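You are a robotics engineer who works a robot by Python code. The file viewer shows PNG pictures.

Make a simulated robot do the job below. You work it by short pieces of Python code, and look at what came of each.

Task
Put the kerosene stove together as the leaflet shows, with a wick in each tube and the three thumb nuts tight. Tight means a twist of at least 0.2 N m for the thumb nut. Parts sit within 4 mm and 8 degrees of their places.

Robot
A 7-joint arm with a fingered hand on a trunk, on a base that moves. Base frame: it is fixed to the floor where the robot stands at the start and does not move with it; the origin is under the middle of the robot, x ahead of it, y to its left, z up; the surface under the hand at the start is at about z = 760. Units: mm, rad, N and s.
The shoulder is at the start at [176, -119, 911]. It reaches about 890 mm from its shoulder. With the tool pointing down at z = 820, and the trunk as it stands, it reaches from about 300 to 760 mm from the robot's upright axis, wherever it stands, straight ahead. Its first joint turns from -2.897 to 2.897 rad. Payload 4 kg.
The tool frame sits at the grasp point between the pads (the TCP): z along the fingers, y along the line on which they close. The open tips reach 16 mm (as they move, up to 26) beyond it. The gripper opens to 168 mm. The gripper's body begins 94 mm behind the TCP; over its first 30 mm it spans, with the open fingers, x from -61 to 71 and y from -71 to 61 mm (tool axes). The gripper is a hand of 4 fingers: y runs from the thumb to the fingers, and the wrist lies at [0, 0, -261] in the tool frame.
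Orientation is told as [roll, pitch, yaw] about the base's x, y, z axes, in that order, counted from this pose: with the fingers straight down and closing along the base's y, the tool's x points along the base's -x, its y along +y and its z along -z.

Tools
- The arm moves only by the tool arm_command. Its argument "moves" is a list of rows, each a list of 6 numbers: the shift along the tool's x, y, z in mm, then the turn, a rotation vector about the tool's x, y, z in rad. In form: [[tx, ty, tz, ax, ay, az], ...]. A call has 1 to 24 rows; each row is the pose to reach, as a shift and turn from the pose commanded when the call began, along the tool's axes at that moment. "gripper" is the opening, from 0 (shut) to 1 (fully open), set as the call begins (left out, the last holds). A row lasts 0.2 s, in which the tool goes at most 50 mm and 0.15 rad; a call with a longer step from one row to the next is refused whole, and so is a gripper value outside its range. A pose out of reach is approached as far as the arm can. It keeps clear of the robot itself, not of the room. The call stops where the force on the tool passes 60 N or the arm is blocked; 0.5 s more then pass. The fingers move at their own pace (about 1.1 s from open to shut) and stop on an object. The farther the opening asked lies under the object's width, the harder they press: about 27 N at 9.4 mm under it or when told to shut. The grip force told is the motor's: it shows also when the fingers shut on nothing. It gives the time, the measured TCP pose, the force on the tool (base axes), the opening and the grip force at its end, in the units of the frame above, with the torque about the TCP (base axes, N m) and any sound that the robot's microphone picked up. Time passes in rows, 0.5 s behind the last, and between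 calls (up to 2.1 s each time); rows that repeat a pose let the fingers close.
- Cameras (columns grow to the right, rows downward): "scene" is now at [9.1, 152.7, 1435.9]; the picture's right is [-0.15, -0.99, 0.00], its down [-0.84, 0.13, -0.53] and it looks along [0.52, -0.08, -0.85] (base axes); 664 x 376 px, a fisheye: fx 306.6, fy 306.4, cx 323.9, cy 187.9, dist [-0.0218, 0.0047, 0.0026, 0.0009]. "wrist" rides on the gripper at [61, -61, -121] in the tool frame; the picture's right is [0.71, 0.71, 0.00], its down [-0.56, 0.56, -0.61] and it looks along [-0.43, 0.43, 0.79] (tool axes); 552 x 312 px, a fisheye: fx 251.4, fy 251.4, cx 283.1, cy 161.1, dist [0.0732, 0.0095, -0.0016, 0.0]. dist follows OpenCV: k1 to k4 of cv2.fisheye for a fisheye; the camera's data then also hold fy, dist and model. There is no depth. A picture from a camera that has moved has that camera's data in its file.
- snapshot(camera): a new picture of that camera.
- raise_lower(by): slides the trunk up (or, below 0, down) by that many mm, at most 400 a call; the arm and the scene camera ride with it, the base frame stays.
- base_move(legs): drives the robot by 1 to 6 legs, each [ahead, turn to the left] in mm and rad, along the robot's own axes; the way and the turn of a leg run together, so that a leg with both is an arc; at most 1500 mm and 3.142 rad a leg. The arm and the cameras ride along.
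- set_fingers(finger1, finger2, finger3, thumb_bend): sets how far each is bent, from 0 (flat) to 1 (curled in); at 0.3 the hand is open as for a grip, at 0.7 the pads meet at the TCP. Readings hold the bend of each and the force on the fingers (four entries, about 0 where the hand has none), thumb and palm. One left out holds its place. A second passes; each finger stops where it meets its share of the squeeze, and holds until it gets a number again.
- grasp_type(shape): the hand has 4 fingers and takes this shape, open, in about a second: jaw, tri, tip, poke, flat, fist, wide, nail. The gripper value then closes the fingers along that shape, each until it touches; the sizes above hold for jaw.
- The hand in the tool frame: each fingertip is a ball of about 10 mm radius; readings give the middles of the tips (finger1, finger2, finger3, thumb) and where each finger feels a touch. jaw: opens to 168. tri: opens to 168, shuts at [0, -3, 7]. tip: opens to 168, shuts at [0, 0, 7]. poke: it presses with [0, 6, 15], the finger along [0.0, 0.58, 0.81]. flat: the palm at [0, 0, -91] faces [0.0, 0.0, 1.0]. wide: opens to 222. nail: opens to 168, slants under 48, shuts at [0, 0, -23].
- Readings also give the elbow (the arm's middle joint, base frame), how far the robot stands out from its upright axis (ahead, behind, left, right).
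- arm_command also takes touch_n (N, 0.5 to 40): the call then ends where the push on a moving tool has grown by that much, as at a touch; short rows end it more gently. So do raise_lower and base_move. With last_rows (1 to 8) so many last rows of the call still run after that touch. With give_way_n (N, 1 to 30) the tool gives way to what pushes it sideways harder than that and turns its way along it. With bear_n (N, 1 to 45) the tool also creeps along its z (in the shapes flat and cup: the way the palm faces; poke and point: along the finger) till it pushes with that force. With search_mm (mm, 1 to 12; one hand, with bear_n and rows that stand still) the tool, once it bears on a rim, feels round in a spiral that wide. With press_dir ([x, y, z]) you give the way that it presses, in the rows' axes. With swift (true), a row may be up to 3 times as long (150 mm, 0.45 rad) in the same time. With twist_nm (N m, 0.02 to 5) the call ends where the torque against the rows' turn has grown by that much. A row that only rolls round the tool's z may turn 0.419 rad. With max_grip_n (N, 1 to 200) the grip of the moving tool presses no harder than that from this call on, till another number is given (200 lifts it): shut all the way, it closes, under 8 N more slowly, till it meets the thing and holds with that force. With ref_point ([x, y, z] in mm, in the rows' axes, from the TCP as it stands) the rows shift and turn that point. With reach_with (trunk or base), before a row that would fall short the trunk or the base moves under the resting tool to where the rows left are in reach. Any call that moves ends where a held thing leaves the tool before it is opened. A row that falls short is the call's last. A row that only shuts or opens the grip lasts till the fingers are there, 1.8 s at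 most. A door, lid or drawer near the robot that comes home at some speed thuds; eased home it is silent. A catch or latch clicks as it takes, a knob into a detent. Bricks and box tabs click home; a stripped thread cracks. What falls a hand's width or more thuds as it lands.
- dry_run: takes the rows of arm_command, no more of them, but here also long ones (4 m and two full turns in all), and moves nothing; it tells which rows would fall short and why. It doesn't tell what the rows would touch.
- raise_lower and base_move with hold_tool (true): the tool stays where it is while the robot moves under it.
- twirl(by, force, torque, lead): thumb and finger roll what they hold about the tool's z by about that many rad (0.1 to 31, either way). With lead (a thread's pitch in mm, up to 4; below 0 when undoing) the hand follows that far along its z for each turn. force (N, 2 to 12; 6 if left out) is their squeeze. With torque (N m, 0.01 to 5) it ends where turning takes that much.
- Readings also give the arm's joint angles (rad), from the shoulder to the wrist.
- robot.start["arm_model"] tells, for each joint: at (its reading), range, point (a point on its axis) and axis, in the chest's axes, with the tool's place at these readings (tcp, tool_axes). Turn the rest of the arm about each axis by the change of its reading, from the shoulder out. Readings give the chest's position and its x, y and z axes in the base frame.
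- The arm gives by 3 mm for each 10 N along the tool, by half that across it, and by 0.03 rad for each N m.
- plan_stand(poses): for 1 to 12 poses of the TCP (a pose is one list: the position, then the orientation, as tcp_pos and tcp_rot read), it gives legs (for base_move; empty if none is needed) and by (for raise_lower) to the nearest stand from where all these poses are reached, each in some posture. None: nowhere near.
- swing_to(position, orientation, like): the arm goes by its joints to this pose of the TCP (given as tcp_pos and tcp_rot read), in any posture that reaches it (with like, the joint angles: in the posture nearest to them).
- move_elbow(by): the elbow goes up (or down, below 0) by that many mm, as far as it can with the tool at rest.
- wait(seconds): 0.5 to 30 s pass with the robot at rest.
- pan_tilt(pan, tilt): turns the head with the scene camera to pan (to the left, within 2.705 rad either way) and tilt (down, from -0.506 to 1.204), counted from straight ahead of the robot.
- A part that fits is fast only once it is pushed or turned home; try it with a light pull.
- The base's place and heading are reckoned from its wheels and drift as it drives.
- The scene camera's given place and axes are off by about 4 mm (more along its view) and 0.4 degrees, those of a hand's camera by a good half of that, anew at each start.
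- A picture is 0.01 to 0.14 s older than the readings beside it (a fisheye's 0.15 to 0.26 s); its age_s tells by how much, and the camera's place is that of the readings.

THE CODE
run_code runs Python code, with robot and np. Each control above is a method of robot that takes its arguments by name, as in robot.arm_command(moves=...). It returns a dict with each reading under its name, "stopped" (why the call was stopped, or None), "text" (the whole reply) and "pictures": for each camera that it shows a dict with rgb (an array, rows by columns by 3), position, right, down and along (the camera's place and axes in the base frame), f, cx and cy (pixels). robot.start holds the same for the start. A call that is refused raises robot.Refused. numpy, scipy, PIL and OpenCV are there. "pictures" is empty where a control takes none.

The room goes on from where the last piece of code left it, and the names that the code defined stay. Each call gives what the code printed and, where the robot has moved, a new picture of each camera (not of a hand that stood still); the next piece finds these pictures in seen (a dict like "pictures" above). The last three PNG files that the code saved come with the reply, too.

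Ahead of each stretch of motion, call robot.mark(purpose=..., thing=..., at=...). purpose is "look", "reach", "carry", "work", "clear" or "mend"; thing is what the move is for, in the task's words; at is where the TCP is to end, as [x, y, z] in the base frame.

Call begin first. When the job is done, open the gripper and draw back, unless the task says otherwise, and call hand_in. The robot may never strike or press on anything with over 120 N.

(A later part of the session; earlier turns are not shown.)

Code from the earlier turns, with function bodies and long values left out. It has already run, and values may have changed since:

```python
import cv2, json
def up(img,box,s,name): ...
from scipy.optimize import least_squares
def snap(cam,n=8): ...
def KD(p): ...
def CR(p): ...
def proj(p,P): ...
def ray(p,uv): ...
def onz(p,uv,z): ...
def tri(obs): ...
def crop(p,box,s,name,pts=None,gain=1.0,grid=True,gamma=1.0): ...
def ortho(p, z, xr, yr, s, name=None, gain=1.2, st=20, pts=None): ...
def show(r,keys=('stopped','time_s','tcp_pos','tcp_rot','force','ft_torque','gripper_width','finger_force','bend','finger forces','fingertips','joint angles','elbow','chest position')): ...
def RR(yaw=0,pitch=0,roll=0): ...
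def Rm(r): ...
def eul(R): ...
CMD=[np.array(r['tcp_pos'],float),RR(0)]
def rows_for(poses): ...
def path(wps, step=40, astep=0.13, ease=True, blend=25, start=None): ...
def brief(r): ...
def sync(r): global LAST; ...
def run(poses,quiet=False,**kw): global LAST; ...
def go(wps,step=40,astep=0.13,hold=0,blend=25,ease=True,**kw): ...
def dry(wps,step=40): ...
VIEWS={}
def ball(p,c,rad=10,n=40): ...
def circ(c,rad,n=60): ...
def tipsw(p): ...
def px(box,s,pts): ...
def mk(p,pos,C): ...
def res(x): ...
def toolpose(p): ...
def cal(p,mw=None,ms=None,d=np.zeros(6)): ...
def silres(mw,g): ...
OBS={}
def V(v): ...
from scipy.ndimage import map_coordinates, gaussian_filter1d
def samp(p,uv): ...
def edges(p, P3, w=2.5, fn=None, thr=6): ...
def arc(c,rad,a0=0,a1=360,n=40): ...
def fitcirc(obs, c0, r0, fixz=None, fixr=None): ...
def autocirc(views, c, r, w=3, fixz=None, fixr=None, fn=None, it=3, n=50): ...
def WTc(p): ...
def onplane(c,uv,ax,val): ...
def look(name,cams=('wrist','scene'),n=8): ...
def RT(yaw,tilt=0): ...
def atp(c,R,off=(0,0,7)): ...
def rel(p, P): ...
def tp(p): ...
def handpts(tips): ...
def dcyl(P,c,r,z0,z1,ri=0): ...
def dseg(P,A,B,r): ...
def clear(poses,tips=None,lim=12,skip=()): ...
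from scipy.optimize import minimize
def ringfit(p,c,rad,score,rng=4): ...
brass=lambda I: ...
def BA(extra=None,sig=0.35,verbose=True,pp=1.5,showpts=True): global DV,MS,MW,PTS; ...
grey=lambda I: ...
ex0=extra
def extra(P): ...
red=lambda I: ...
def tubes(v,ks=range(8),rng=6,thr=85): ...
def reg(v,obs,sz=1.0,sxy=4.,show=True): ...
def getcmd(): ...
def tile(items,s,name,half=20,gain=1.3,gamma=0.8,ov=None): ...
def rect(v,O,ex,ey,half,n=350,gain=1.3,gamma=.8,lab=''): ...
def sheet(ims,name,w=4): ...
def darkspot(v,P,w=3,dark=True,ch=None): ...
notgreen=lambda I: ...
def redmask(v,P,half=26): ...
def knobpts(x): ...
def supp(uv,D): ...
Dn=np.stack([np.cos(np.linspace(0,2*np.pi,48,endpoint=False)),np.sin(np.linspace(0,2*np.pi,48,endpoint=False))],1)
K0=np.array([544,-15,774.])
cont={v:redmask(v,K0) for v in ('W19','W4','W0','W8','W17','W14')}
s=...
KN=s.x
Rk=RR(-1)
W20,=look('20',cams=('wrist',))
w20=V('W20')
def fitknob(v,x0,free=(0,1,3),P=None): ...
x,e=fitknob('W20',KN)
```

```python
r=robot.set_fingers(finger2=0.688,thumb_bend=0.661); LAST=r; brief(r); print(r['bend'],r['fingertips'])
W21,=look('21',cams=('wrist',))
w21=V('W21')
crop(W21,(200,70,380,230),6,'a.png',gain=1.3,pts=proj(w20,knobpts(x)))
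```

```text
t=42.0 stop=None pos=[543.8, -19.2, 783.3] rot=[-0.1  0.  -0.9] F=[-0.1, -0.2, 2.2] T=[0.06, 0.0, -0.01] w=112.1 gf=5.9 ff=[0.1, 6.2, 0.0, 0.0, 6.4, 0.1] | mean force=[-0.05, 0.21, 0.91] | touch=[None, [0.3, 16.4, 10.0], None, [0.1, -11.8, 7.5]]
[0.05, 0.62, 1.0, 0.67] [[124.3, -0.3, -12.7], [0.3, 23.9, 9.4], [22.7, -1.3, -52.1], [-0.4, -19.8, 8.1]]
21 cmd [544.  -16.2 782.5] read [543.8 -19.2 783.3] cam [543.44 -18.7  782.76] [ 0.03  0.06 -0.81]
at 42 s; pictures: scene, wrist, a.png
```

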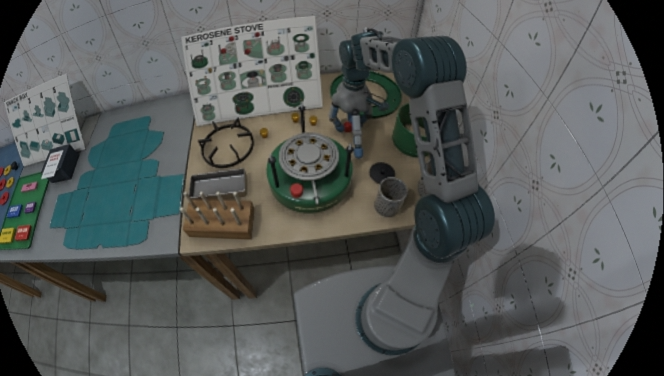

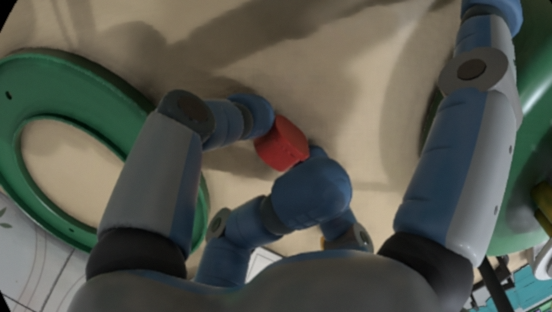

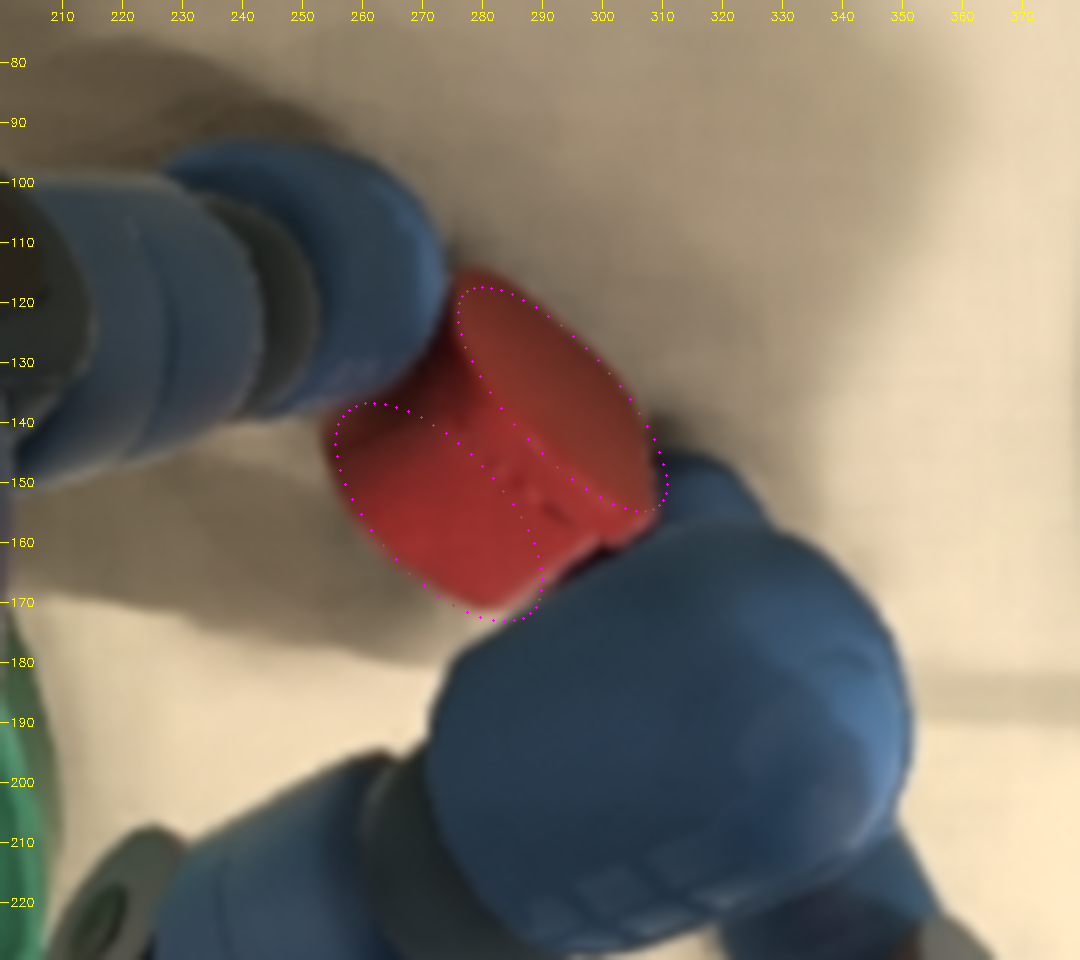

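```python
ex1=ex0
def extra(P):
    o=[]
    A=P['rodcol']; u=np.array([np.cos(.044),np.sin(.044),0])
    for v,uvs in (('W0',[(415,97),(427.5,87)]),('W4',[(526,47),(547,20.5)])):
        c=V(v)
        for uv in uvs:
            n=np.cross(ray(c,np.array(uv,float)),u); o.append((A-c['position'])@n/np.linalg.norm(n)/1.0)
    return np.r_[ex1(P),o,(P['rodend'][2]-P['rodcol'][2])/.2,(P['cap'][2]-777.8)/.25]
BA(extra); BA(extra,verbose=False); print(PTS['rodcol'],PTS['rodend'],PTS['t3'])
Rk2=RR(2.0)
robot.mark(purpose='carry',thing='wick knob',at=[264,113,850])
wps=[(CMD[0]+[0,0,80],None),((520,-5,990),Rk),((255,100,995),Rk2),((236,111,940),Rk2),((236,111,850),Rk2)]
print(clear(path(wps,8,blend=25),lim=22))
r=go(wps,step=42,blend=25,hold=2); print(r['fingertips'])
W22,S22=look('22',n=12)
crop(W22,(0,0,552,312),2.6,'a.png',gain=1.2,pts=proj(V('W22'),np.array([PTS[k] for k in PTS])))
crop(W22,(190,90,350,230),8,'b.png',gain=1.3,pts=proj(V('W22'),np.array([PTS[k] for k in PTS])))
```

```text
MW [-0.29  1.6   1.56] [-0.14  0.21  0.03] MS [-2.38 -1.73 -9.24] [-0.23  0.66 -0.39] g [98.45  7.03 12.3 ]
S0 d [0.   0.04 0.06] [-0.01  0.    0.  ]  rms 0.22 []
W0 d [-1.    0.19  0.94] [ 0.05 -0.03 -0.02]  rms 0.17 []
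W10 d [ 0.46 -0.36 -0.56] [-0.01  0.03 -0.01] ('true-cmd', array([-0.25,  0.44, -0.39])) rms 0.13 []
W11 d [ 2.41 -1.25  0.  ] [-0.01  0.05 -0.02] ('true-cmd', array([ 1.49, -0.36,  0.98])) rms 0.22 []
W12 d [ 1.93 -0.65 -0.44] [0.   0.01 0.03] ('true-cmd', array([ 0.28, -0.98, -0.04])) rms 0.14 []
W14 d [0.78 0.5  0.21] [ 0.02 -0.01 -0.01] ('true-cmd', array([-0.29, -2.09, -0.61])) rms 0.2 []
W17 d [0.12 1.65 0.05] [0.07 0.04 0.04] ('true-cmd', array([ 0.69,  0.6 , -0.97])) rms 0.08 []
W18 d [0.55 0.21 0.07] [-0.03  0.   -0.05] ('true-cmd', array([-1.11, -0.65,  0.24])) rms 0.08 []
W19 d [-0.57  0.81  0.24] [-0.01  0.    0.06] ('true-cmd', array([-0.59, -1.81, -0.02])) rms 0.07 []
W4 d [3.09 0.08 0.26] [ 0.08 -0.03 -0.04] ('true-cmd', array([-1.04,  1.  , -2.19])) rms 0.25 []
W5 d [0.32 0.37 0.58] [ 0.02 -0.03  0.06] ('true-cmd', array([-2.05, -0.11, -0.42])) rms 0.08 []
W8 d [-0.12  0.18  0.65] [-0.13 -0.03 -0.01] ('true-cmd', array([-4.38,  2.51, -0.27])) rms 0.27 []
{'cap': [488.1, -55.1, 777.8], 'nutB': [580.7, 83.7, 785.9], 'nutA': [602.3, 136.4, 785.7], 'nutC': [552.4, 233.8, 785.7], 'spreadknob': [366.9, -79.1, 783.6], 'h1': [652.0, -30.5, 765.5], 'h2': [660.5, -203.0, 765.6], 'h3': [805.8, -109.3, 765.5], 'burner': [384.0, 118.0, 870.7], 'postR': [338.9, 30.0, 926.8], 'postF': [484.1, 123.0, 927.3], 'leafcorner': [648.2, 44.1, 767.6], 't0': [426.8, 102.5, 865.5], 't1': [403.2, 77.8, 865.5], 't2': [369.3, 76.8, 865.5], 't3': [344.2, 100.1, 865.5], 't4': [342.9, 134.1, 865.8], 't5': [366.3, 159.3, 865.5], 't6': [400.3, 160.4, 865.6], 't7': [425.8, 137.1, 865.3], 'neck': [300.8, 156.9, 836.3], 'rodcol': [272.1, 114.5, 843.1], 'rodend': [258.1, 113.9, 843.1]}
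[272.35 114.51 842.44] [258.35 113.9  842.42] [344.21 100.14 865.43]
{'table': (4.8, 'f2dist', [544.0, -16.0, 786.0]), 'tank': (11.2, 'f1dist', [544.0, -16.0, 786.0])}
t=46.0 stop=None pos=[235.4, 109.8, 850.7] rot=[-0.1 -0.1  1.8] F=[-0.4, 0.0, -0.2] T=[0.02, 0.01, 0.0] w=111.5 gf=5.7 ff=[0.0, 6.3, 0.0, 0.0, 6.3, 0.1] | mean force=[0.12, 0.25, -0.39] | touch=[None, [0.2, 18.1, 9.7], None, [0.4, -10.2, 6.5]] | joints allow a turn about the tool's z of=[3.665, -2.443]
   cmd-meas [ 0.6  1.2 -0.7] q [0.501, -1.552, -0.251, 2.482, 0.002, 0.913, -0.552] elbow [113.7, -107.3, 1256.8] chest z 995.8
[[124.3, -0.3, -12.7], [1.0, 25.1, 11.1], [22.7, -1.3, -52.1], [-0.3, -17.5, 5.7]]
22 cmd [236. 111. 850.] read [235.4 109.8 850.7] cam [234.52 109.01 853.18] [-0.17  0.03  1.68]
at 46 s; pictures: scene, wrist, a.png, b.png
```

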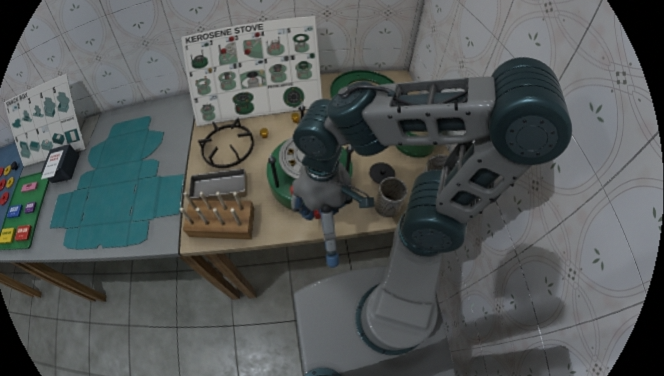

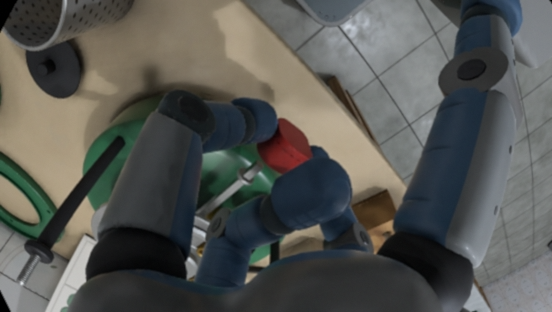

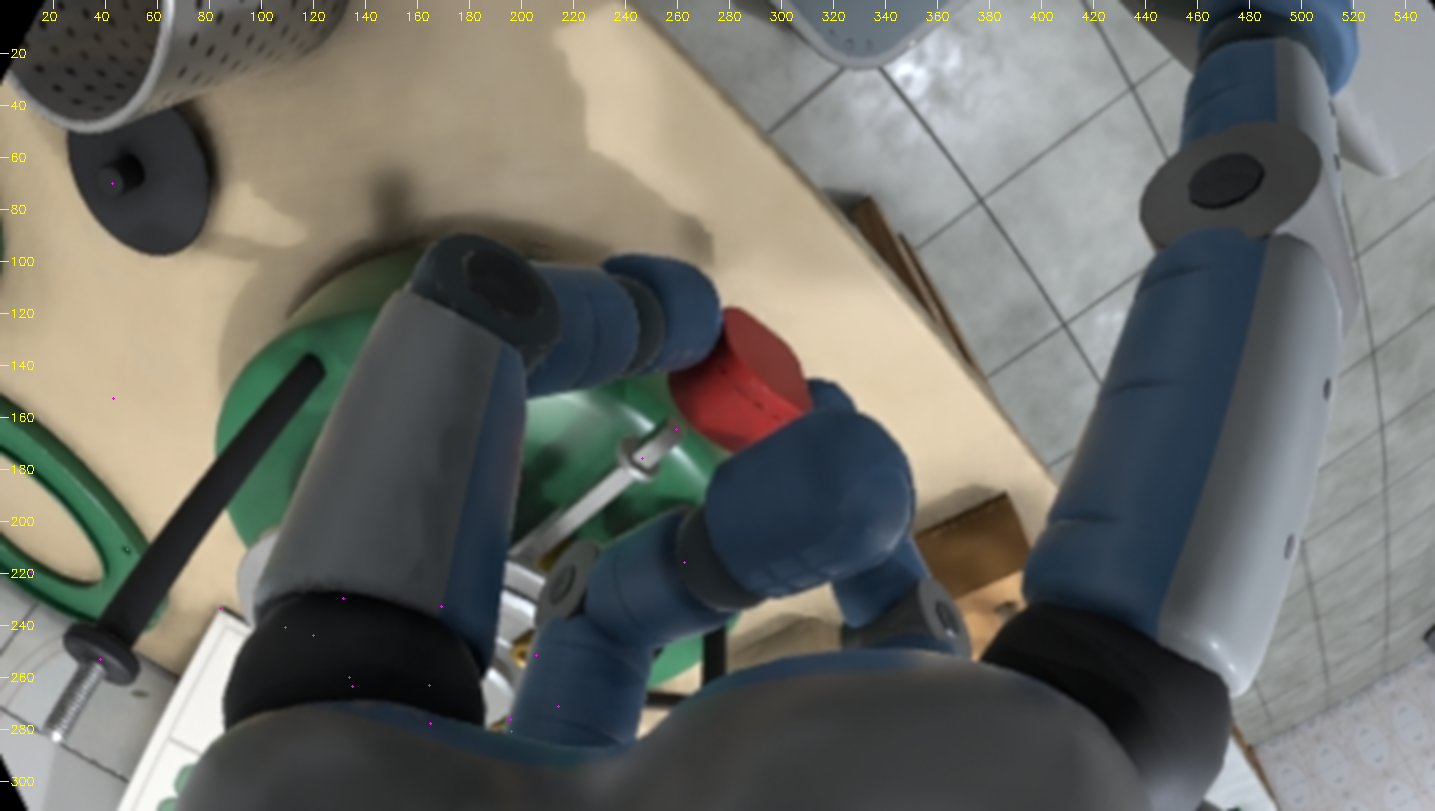

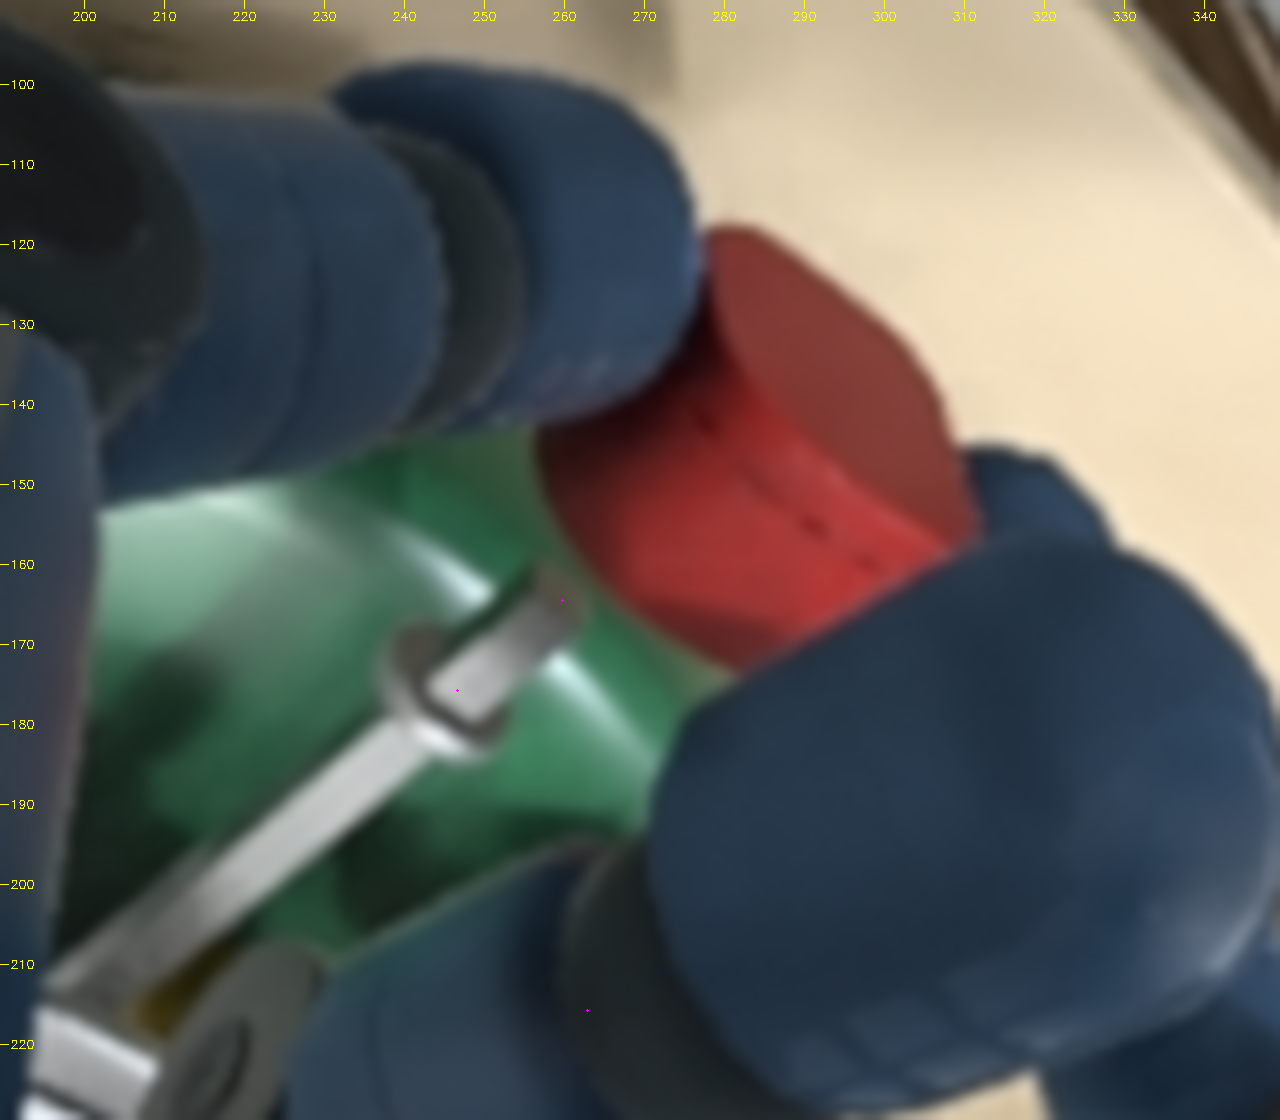

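```python
o={'rodcol':(245.6,175.6),'rodend':(259.2,164.3),'spreadknob':darkspot('W22',PTS['spreadknob'],6,dark=False),'postR':(38.6,254.6),'h1':darkspot('W22',PTS['h1'],3,ch=notgreen),'leafcorner':(84.6,233)}
print(o)
tile([('W22',PTS[k]) for k in o],460,'a.png',half=14,gain=1.4)
w22=V('W22')
def redcont(v,P,half=26):
    cc=redmask(v,P,half); c0=cc.mean(0); n=(cc-c0)/np.linalg.norm(cc-c0,axis=1,keepdims=True); I=samp(VIEWS[v],cc+n*2.5); I2=samp(VIEWS[v],cc-n*2)
    return cc[(I[:,2]<I[:,1]+2)&(I.sum(1)>120)&(I2[:,0]>45)][::3]
def hulld(pts,uv):
    return (uv@Dn2.T-supp(pts,Dn2)).max(1)
tt=np.linspace(0,2*np.pi,180,endpoint=False); Dn2=np.stack([np.cos(tt),np.sin(tt)],1)
t22,R22=tp(w22); kc=t22+R22@np.array([1.0,3.9,8.2]); cc=redcont('W22',kc)
def fk(cc,c,x0,free):
    def rs(y):
        x=x0.copy(); x[list(free)]=y; return hulld(proj(c,knobpts(x)),cc)
    s=least_squares(rs,x0[list(free)],loss='cauchy',f_scale=.4); x=x0.copy(); x[list(free)]=s.x; return x,np.median(abs(s.fun))
x,e=fk(cc,w22,np.r_[kc,np.radians(2),0,14,18.6],(0,1,3)); print(x[:3],np.degrees(x[3:5]),e,rel(w22,x[:3]))
x2,e=fk(cc,w22,np.r_[kc,np.radians(2),0,14,18.6],(0,1,3,4)); print(x2[:3],np.degrees(x2[3:5]),e,rel(w22,x2[:3]))
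crop(W22,(230,105,325,190),13,'b.png',gain=1.5,pts=np.vstack([proj(w22,knobpts(x))]))
```

```text
{'rodcol': (245.6, 175.6), 'rodend': (259.2, 164.3), 'spreadknob': (np.float64(41.7), np.float64(70.07)), 'postR': (38.6, 254.6), 'h1': (np.float64(55.28), np.float64(206.34)), 'leafcorner': (84.6, 233)}
[235.27 112.3  844.97] [4.17 0.  ] 0.323666515793974 [-0.85  3.3   8.2 ]
[236.03 112.86 844.97] [-73.   159.82] 0.6688019103702914 [-1.63  3.83  8.2 ]
at 46 s; pictures: a.png, b.png
```

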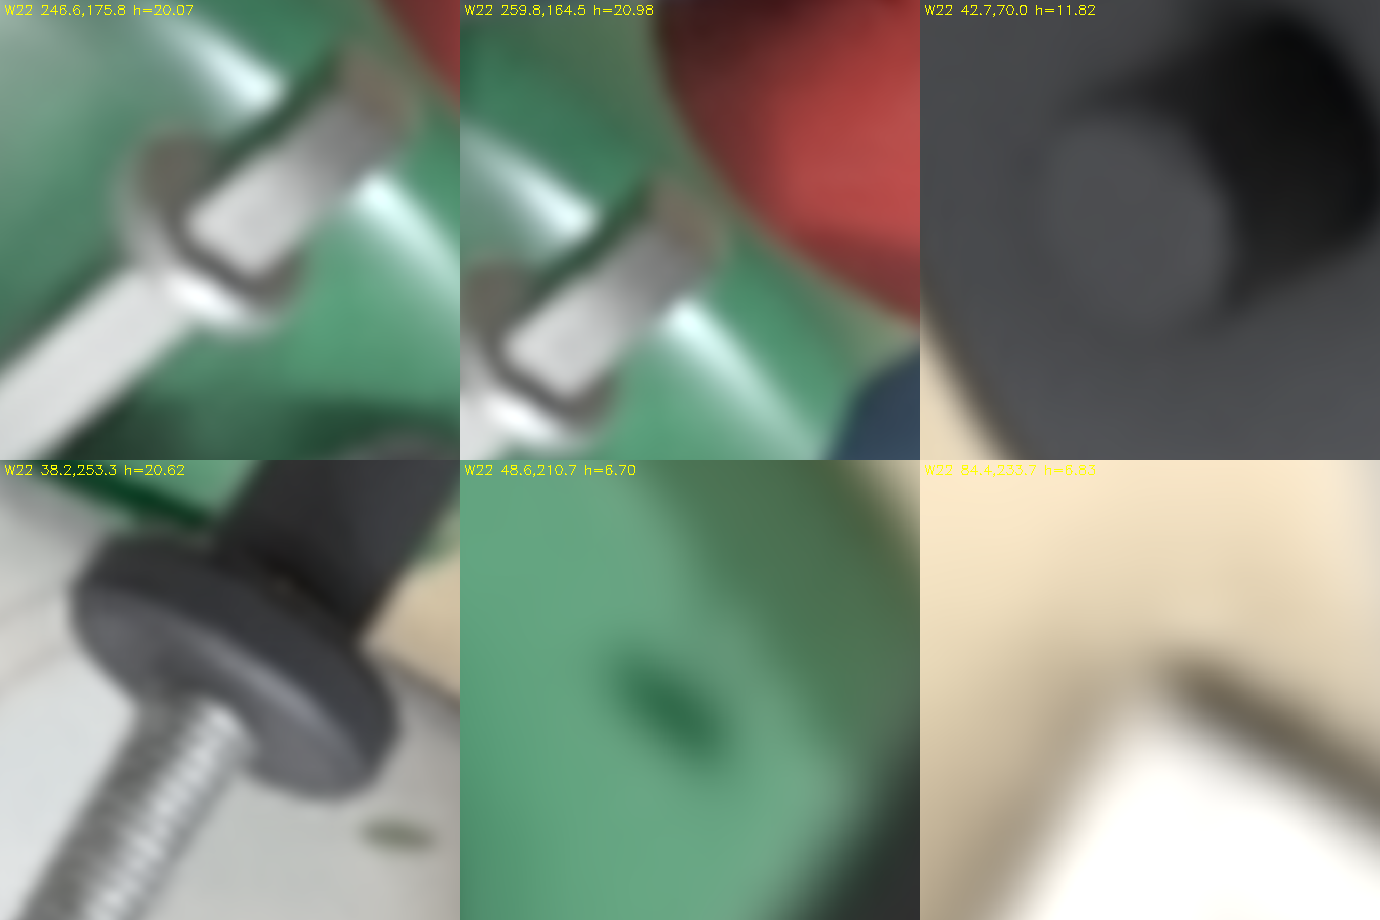

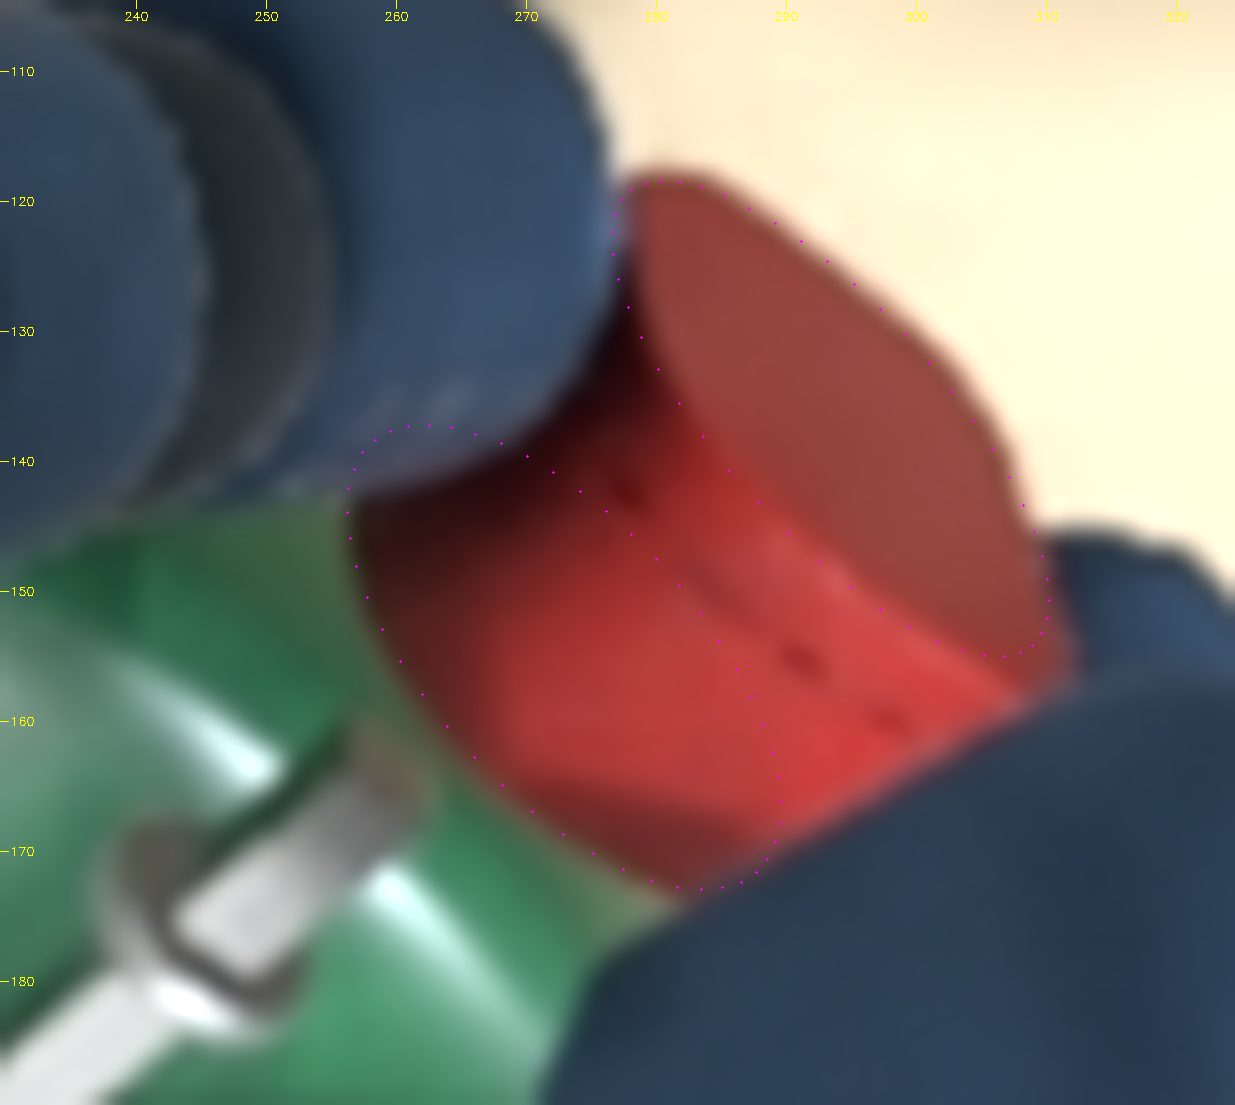

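```python
for k,u in {'rodcol':(245.9,174.5),'rodend':(259.3,164.1),'spreadknob':(41.95,69.25),'postR':(36.9,254.2),'h1':(48.1,211.15),'leafcorner':(83.8,233.4)}.items(): OBS[k]['W22']=u
BA(extra)
w22=V('W22'); t22,R22=tp(w22); kc=t22+R22@np.array([0,3.6,8.2])
x,e=fk(cc,w22,np.r_[kc,np.radians(2),0,14,18.6],(0,1,3)); print(x[:3],np.degrees(x[3:5]),e,rel(w22,x[:3]))
mouth=x[:3]+9.3*np.array([np.cos(x[3]),np.sin(x[3]),0]); print('mouth',mouth,'rodend',PTS['rodend'],'tool',t22,'cmd',CMD[0])
KT=rel(w22,mouth); print(KT)
```

```text
MW [-0.41  1.75  0.92] [-0.15  0.2   0.03] MS [-2.74 -1.82 -9.43] [-0.21  0.66 -0.37] g [98.21  6.08 12.26]
S0 d [0.   0.04 0.06] [-0.01  0.    0.  ]  rms 0.22 []
W0 d [-1.01  0.21  0.97] [ 0.05 -0.02 -0.02]  rms 0.18 []
W10 d [ 0.51 -0.21 -0.64] [ 0.    0.03 -0.02] ('true-cmd', array([-0.2 ,  0.59, -0.47])) rms 0.12 []
W11 d [ 2.42 -1.1  -0.06] [ 0.01  0.05 -0.03] ('true-cmd', array([ 1.5 , -0.22,  0.92])) rms 0.25 []
W12 d [ 1.92 -0.5  -0.49] [0.02 0.02 0.03] ('true-cmd', array([ 0.26, -0.84, -0.09])) rms 0.17 []
W14 d [0.98 0.66 0.02] [ 0.02 -0.01 -0.  ] ('true-cmd', array([-0.09, -1.93, -0.81])) rms 0.2 []
W17 d [0.08 1.76 0.08] [0.07 0.03 0.04] ('true-cmd', array([ 0.65,  0.71, -0.94])) rms 0.07 []
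W18 d [0.54 0.32 0.06] [-0.03 -0.   -0.05] ('true-cmd', array([-1.11, -0.55,  0.24])) rms 0.08 []
W19 d [-0.54  0.9   0.25] [-0.01 -0.01  0.06] ('true-cmd', array([-0.56, -1.72, -0.01])) rms 0.08 []
W22 d [ 0.44  0.7  -0.86] [ 0.02 -0.01  0.01] ('true-cmd', array([-1.04, -1.29,  2.32])) rms 0.23 []
W4 d [3.05 0.27 0.48] [ 0.06 -0.02 -0.03] ('true-cmd', array([-1.08,  1.18, -1.97])) rms 0.23 []
W5 d [0.3  0.44 0.58] [ 0.01 -0.02  0.07] ('true-cmd', array([-2.08, -0.03, -0.43])) rms 0.07 []
W8 d [0.04 0.36 0.49] [-0.14 -0.04 -0.01] ('true-cmd', array([-4.22,  2.69, -0.43])) rms 0.27 []
{'cap': [488.5, -54.8, 777.8], 'nutB': [580.8, 83.9, 786.6], 'nutA': [602.4, 136.6, 786.4], 'nutC': [552.6, 234.0, 786.4], 'spreadknob': [367.1, -78.9, 784.0], 'h1': [652.2, -30.2, 766.3], 'h2': [660.6, -202.7, 766.3], 'h3': [806.0, -109.1, 766.3], 'burner': [384.2, 118.2, 871.3], 'postR': [339.0, 30.5, 927.5], 'postF': [484.3, 123.3, 928.0], 'leafcorner': [648.3, 44.2, 768.2], 't0': [426.9, 102.8, 866.1], 't1': [403.4, 78.0, 866.1], 't2': [369.5, 77.0, 866.1], 't3': [344.3, 100.4, 866.1], 't4': [343.0, 134.4, 866.4], 't5': [366.4, 159.6, 866.1], 't6': [400.4, 160.7, 866.2], 't7': [425.9, 137.4, 865.9], 'neck': [301.0, 157.2, 837.0], 'rodcol': [273.0, 114.8, 841.8], 'rodend': [258.9, 114.2, 841.9]}
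[236.22 113.43 844.11] [4.61 0.  ] 0.29893307784722367 [-1.36  3.71  8.2 ]
mouth [245.49 114.18 844.11] rodend [258.93 114.25 841.88] tool [234.96 109.71 852.32] cmd [236. 111. 850.]
[-10.65   4.18   8.19]
at 46 s; pictures: none, as the robot has not moved
```

```python
Rk3=RR(0.2)
r=go([(CMD[0]+[10,0.3,-2.2],Rk3)],step=6,ease=False,hold=2); print(r['fingertips'])
W23,=look('23',cams=('wrist',),n=12)
from scipy.signal import fftconvolve
def track(v,name,ref,half=7,rng=6,normal=(0,0,1),P=None):
    # find a map point in view v by warping its surroundings from a reference view
    P=PTS[name] if P is None else P; c=V(v); cr=V(ref); u=proj(c,P); ur=np.array(OBS[name][ref]) if name in OBS and ref in OBS[name] else proj(cr,P)
    g=np.arange(-half,half+.01,.5); U=np.stack(np.meshgrid(g,g),-1); d=ray(c,U+u); n=np.array(normal,float) if normal is not None else c['position']-P
    Q=c['position']+d*(((P-c['position'])@n)/(d@n))[...,None]; T=samp(VIEWS[ref],proj(cr,Q)+ur-proj(cr,P)); T=T-T.mean((0,1)); T/=np.linalg.norm(T)
    def sc(e):
        I=samp(VIEWS[v],U+u+e); I=I-I.mean((0,1)); return -(I*T).sum()/np.linalg.norm(I)
    gg=np.arange(-rng,rng+.1,1.); D=np.stack(np.meshgrid(gg,gg),-1).reshape(-1,2); d0=D[np.argmin([sc(e) for e in D])]
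    s=minimize(sc,d0,method='Nelder-Mead',options=dict(xatol=.02,initial_simplex=d0+np.array([[0,0],[.5,0],[0,.5]])))
    return tuple(u+s.x),-s.fun
def autoreg(v,ref,names,thr=.75,**kw):
    o={}
    for k in names:
        u,s_=track(v,k,ref,normal=None if k in('rodcol','rodend','postR') else (0,0,1),**kw)
        if s_>thr: o[k]=u
        else: print('  weak',k,round(s_,2))
    return o
o=autoreg('W23','W22',('rodcol','spreadknob','postR','h1','leafcorner')); w23=reg('W23',o)
t,R=tp(w23); cc=redcont('W23',t+R@np.array([-1.3,3.7,8.2])); x,e=fk(cc,w23,np.r_[t+R@np.array([-1.3,3.7,8.2]),np.radians(2),0,14,18.6],(0,1,3)); mouth=x[:3]+9.3*np.array([np.cos(x[3]),np.sin(x[3]),0]); print('mouth',mouth,np.degrees(x[3]),'rodend',PTS['rodend'])
crop(W23,(220,105,325,200),12,'b.png',gain=1.5,pts=np.vstack([proj(w23,knobpts(x)),proj(w23,PTS['rodcol'])]))
```

```text
t=46.9 stop=None pos=[246.4, 110.3, 847.9] rot=[-0.1  0.2  0.5] F=[-0.3, 0.5, -0.3] T=[0.01, 0.0, 0.0] w=111.5 gf=6.6 ff=[0.0, 6.3, 0.1, 0.1, 6.3, 0.0] | mean force=[0.1, 0.09, -0.26] | touch=[None, [0.0, 18.0, 9.8], None, [0.0, -9.4, 7.3]] | joints allow a turn about the tool's z of=[3.491, -2.443]
   cmd-meas [-0.4  1.  -0.1] q [0.504, -1.511, -0.218, 2.461, 0.0, 0.901, -0.569] elbow [113.9, -99.2, 1259.7] chest z 995.8
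[[124.3, -0.3, -12.7], [1.0, 25.1, 11.1], [22.7, -1.3, -52.1], [-0.3, -17.5, 5.7]]
23 cmd [246.  111.3 847.8] read [246.4 110.3 847.9] cam [245.52 109.94 848.98] [-0.14  0.16  0.33]
  weak rodcol 0.49
W23 d [-0.2  -0.12  1.01  0.9  -1.03  3.55] tool [245.32 109.82 850.  ] true-cmd [-0.68 -1.48  2.2 ] res {'spreadknob': [-0.0, -0.1], 'postR': [-0.2, -0.1], 'h1': [1.5, 2.2], 'leafcorner': [-0.2, -0.0]}
mouth [255.87 113.98 841.79] 5.451035295293001 rodend [258.93 114.25 841.88]
at 47 s; pictures: scene, wrist, b.png
```

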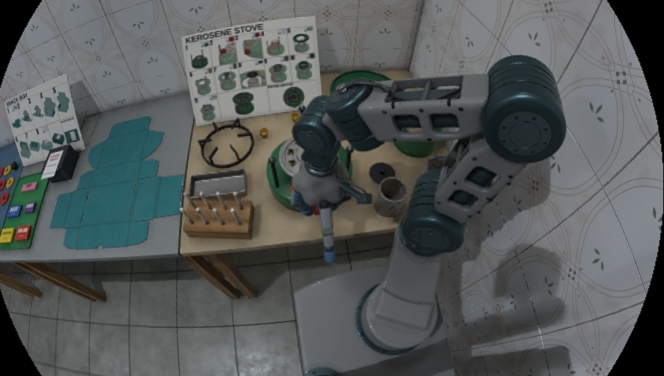

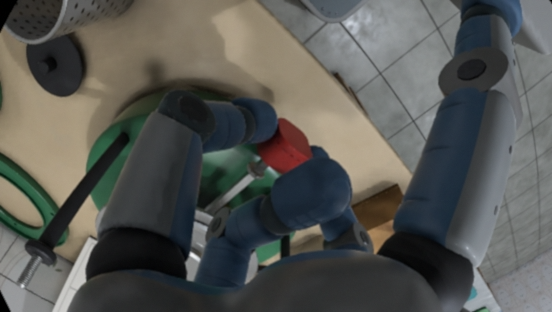

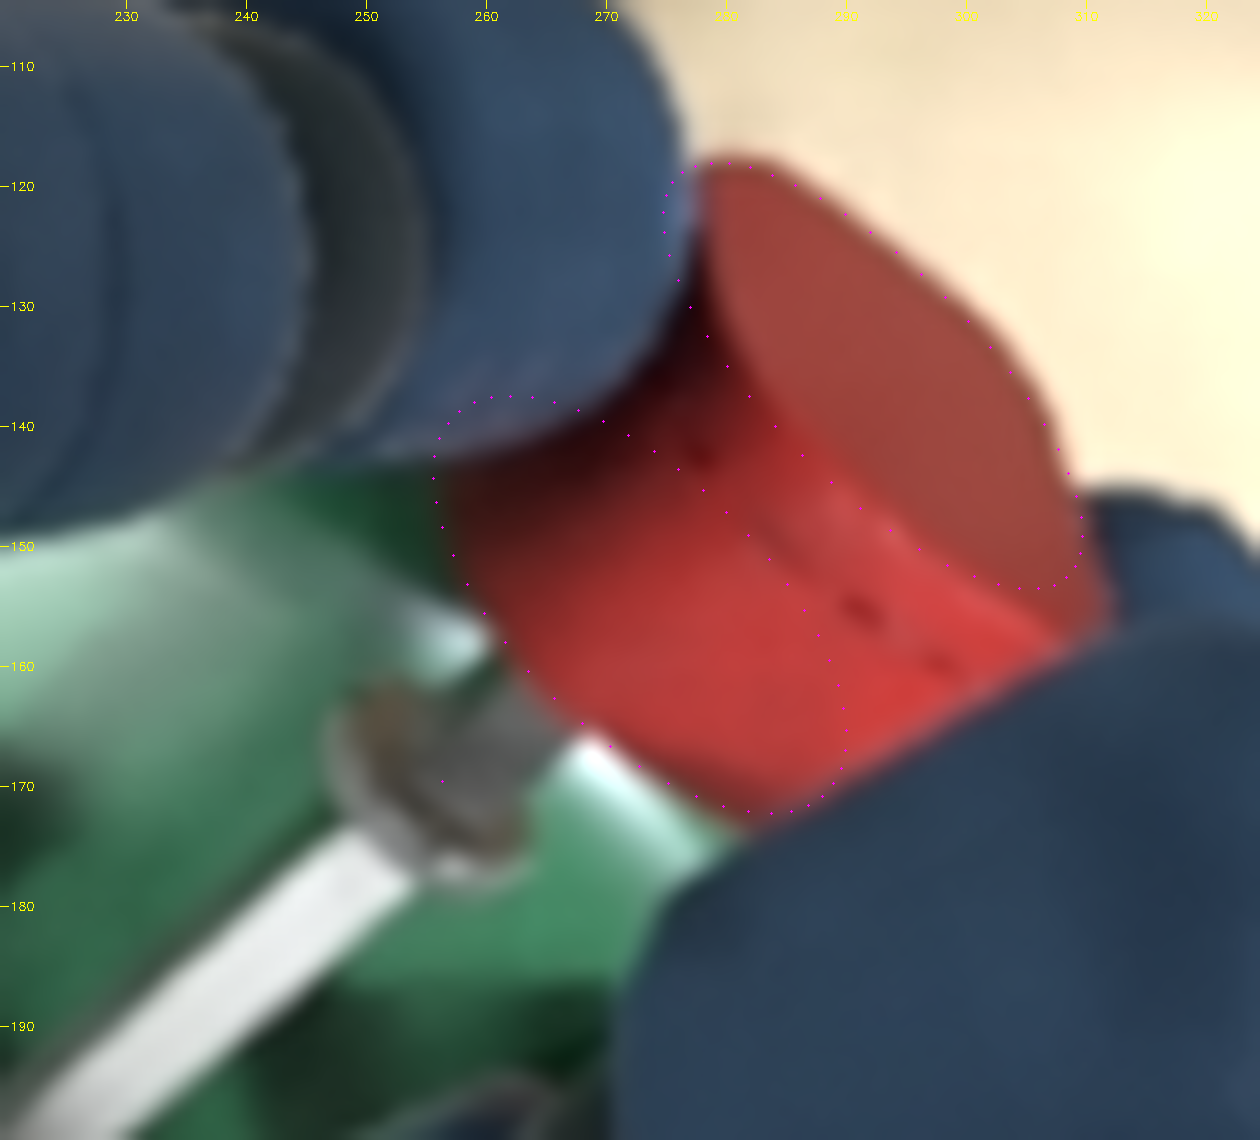

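```python
robot.mark(purpose='work',thing='wick knob',at=[263,112,848])
u=np.array([np.cos(.044),np.sin(.044),0]); p0=CMD[0].copy()
r=run([(p0+u*1.5*i+[0,0.2,0],Rk3) for i in range(1,14)],touch_n=3); print(r['fingertips'])
W24,=look('24',cams=('wrist',))
crop(W24,(220,105,325,200),12,'b.png',gain=1.5)
```

```text
t=48.8 stop=stopped in row 7: the force on the tool changed by as much as was asked; the commanded pose now lies on the row's line, as far along as the tool got pos=[252.7, 112.4, 846.5] rot=[-0.1  0.1  0.5] F=[0.5, -0.6, -1.1] T=[0.0, 0.03, -0.05] w=111.4 gf=6.4 ff=[0.0, 6.8, 0.0, 0.1, 6.1, 0.0] | touch=[None, [0.3, 17.9, 10.0], None, [0.1, -8.6, 6.8]] | joints allow a turn about the tool's z of=[3.491, -2.269] | stopped in row 7=the force on the tool changed by as much as was asked; the commanded pose now lies on the row's line, as far along as the tool got
   cmd-meas [0. 0. 0.] q [0.501, -1.489, -0.195, 2.449, 0.002, 0.888, -0.59] elbow [118.4, -90.9, 1259.2] chest z 995.7
[[124.3, -0.3, -12.7], [1.0, 25.1, 11.1], [22.7, -1.3, -52.1], [-0.3, -17.5, 5.7]]
24 cmd [252.7 112.4 846.5] read [252.7 112.4 846.5] cam [252.81 112.18 846.6 ] [-0.14  0.06  0.35]
at 49 s; pictures: scene, wrist, b.png
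```

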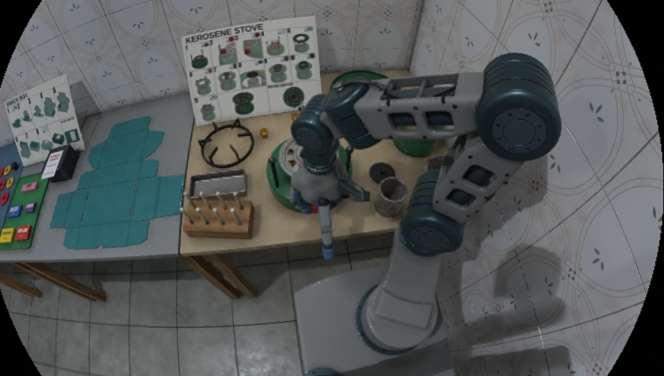

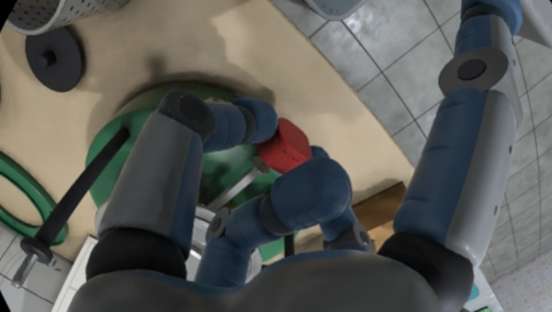

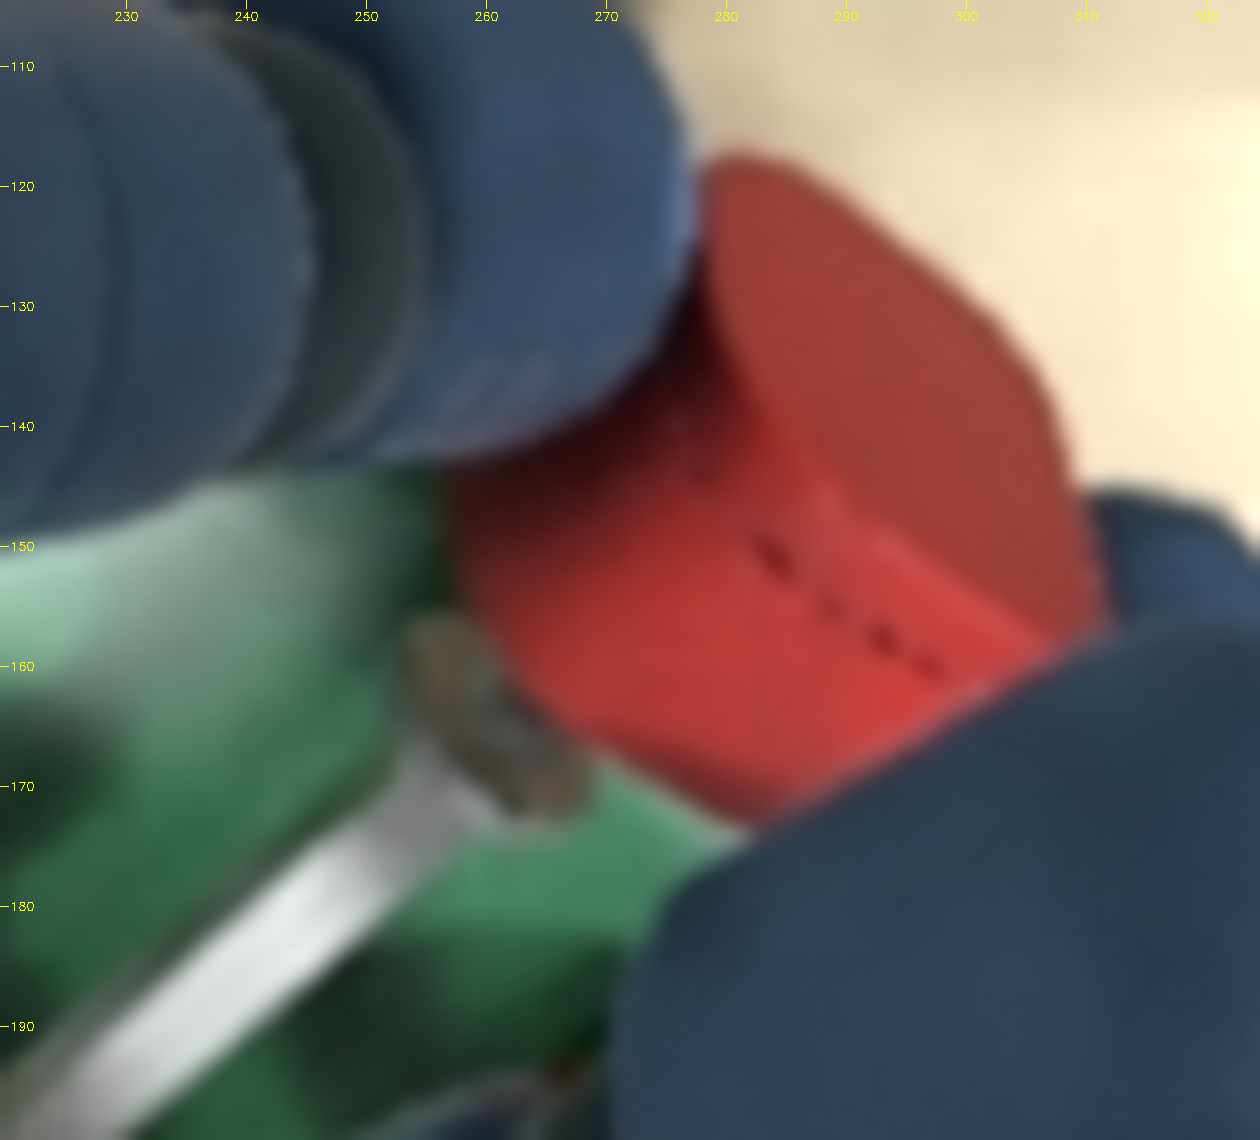

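```python
CMD[0]=getcmd(); print(CMD[0])
p0=CMD[0].copy()
r=run([(p0+u*1.2*i,Rk3) for i in range(1,14)],touch_n=12); print(r['fingertips'])
W25,=look('25',cams=('wrist',))
crop(W25,(220,105,325,200),12,'b.png',gain=1.5)
o=autoreg('W25','W22',('spreadknob','postR','leafcorner')); w25=reg('W25',o)
```

```text
[253.16 111.78 847.93]
t=51.7 stop=None pos=[266.1, 110.9, 847.1] rot=[-0.2  0.2  0. ] F=[-6.2, 0.9, -2.0] T=[-0.04, 0.08, 0.04] w=111.5 gf=5.9 ff=[0.0, 6.6, 0.1, 0.0, 5.4, 0.1] | touch=[None, [0.6, 18.5, 11.2], None, [0.6, -8.7, 6.8]] | joints allow a turn about the tool's z of=[3.491, -2.269]
   cmd-meas [2.65 1.57 0.83] q [0.506, -1.443, -0.161, 2.416, -0.002, 0.89, -0.634] elbow [123.7, -83.0, 1263.8] chest z 995.8
[[124.3, -0.3, -12.7], [0.3, 25.8, 12.1], [22.7, -1.3, -52.1], [0.1, -15.8, 5.9]]
25 cmd [268.75 112.47 847.93] read [266.1 110.9 847.1] cam [264.32 110.9  845.51] [-0.14  0.13  0.19]
W25 d [ 0.04 -0.67  2.12  1.24  0.14  0.63] tool [264.36 110.23 847.64] true-cmd [-4.38 -2.24 -0.29] res {'spreadknob': [0.3, 0.0], 'postR': [-0.3, 0.1], 'leafcorner': [0.2, 0.1]}
at 52 s; pictures: scene, wrist, b.png
```

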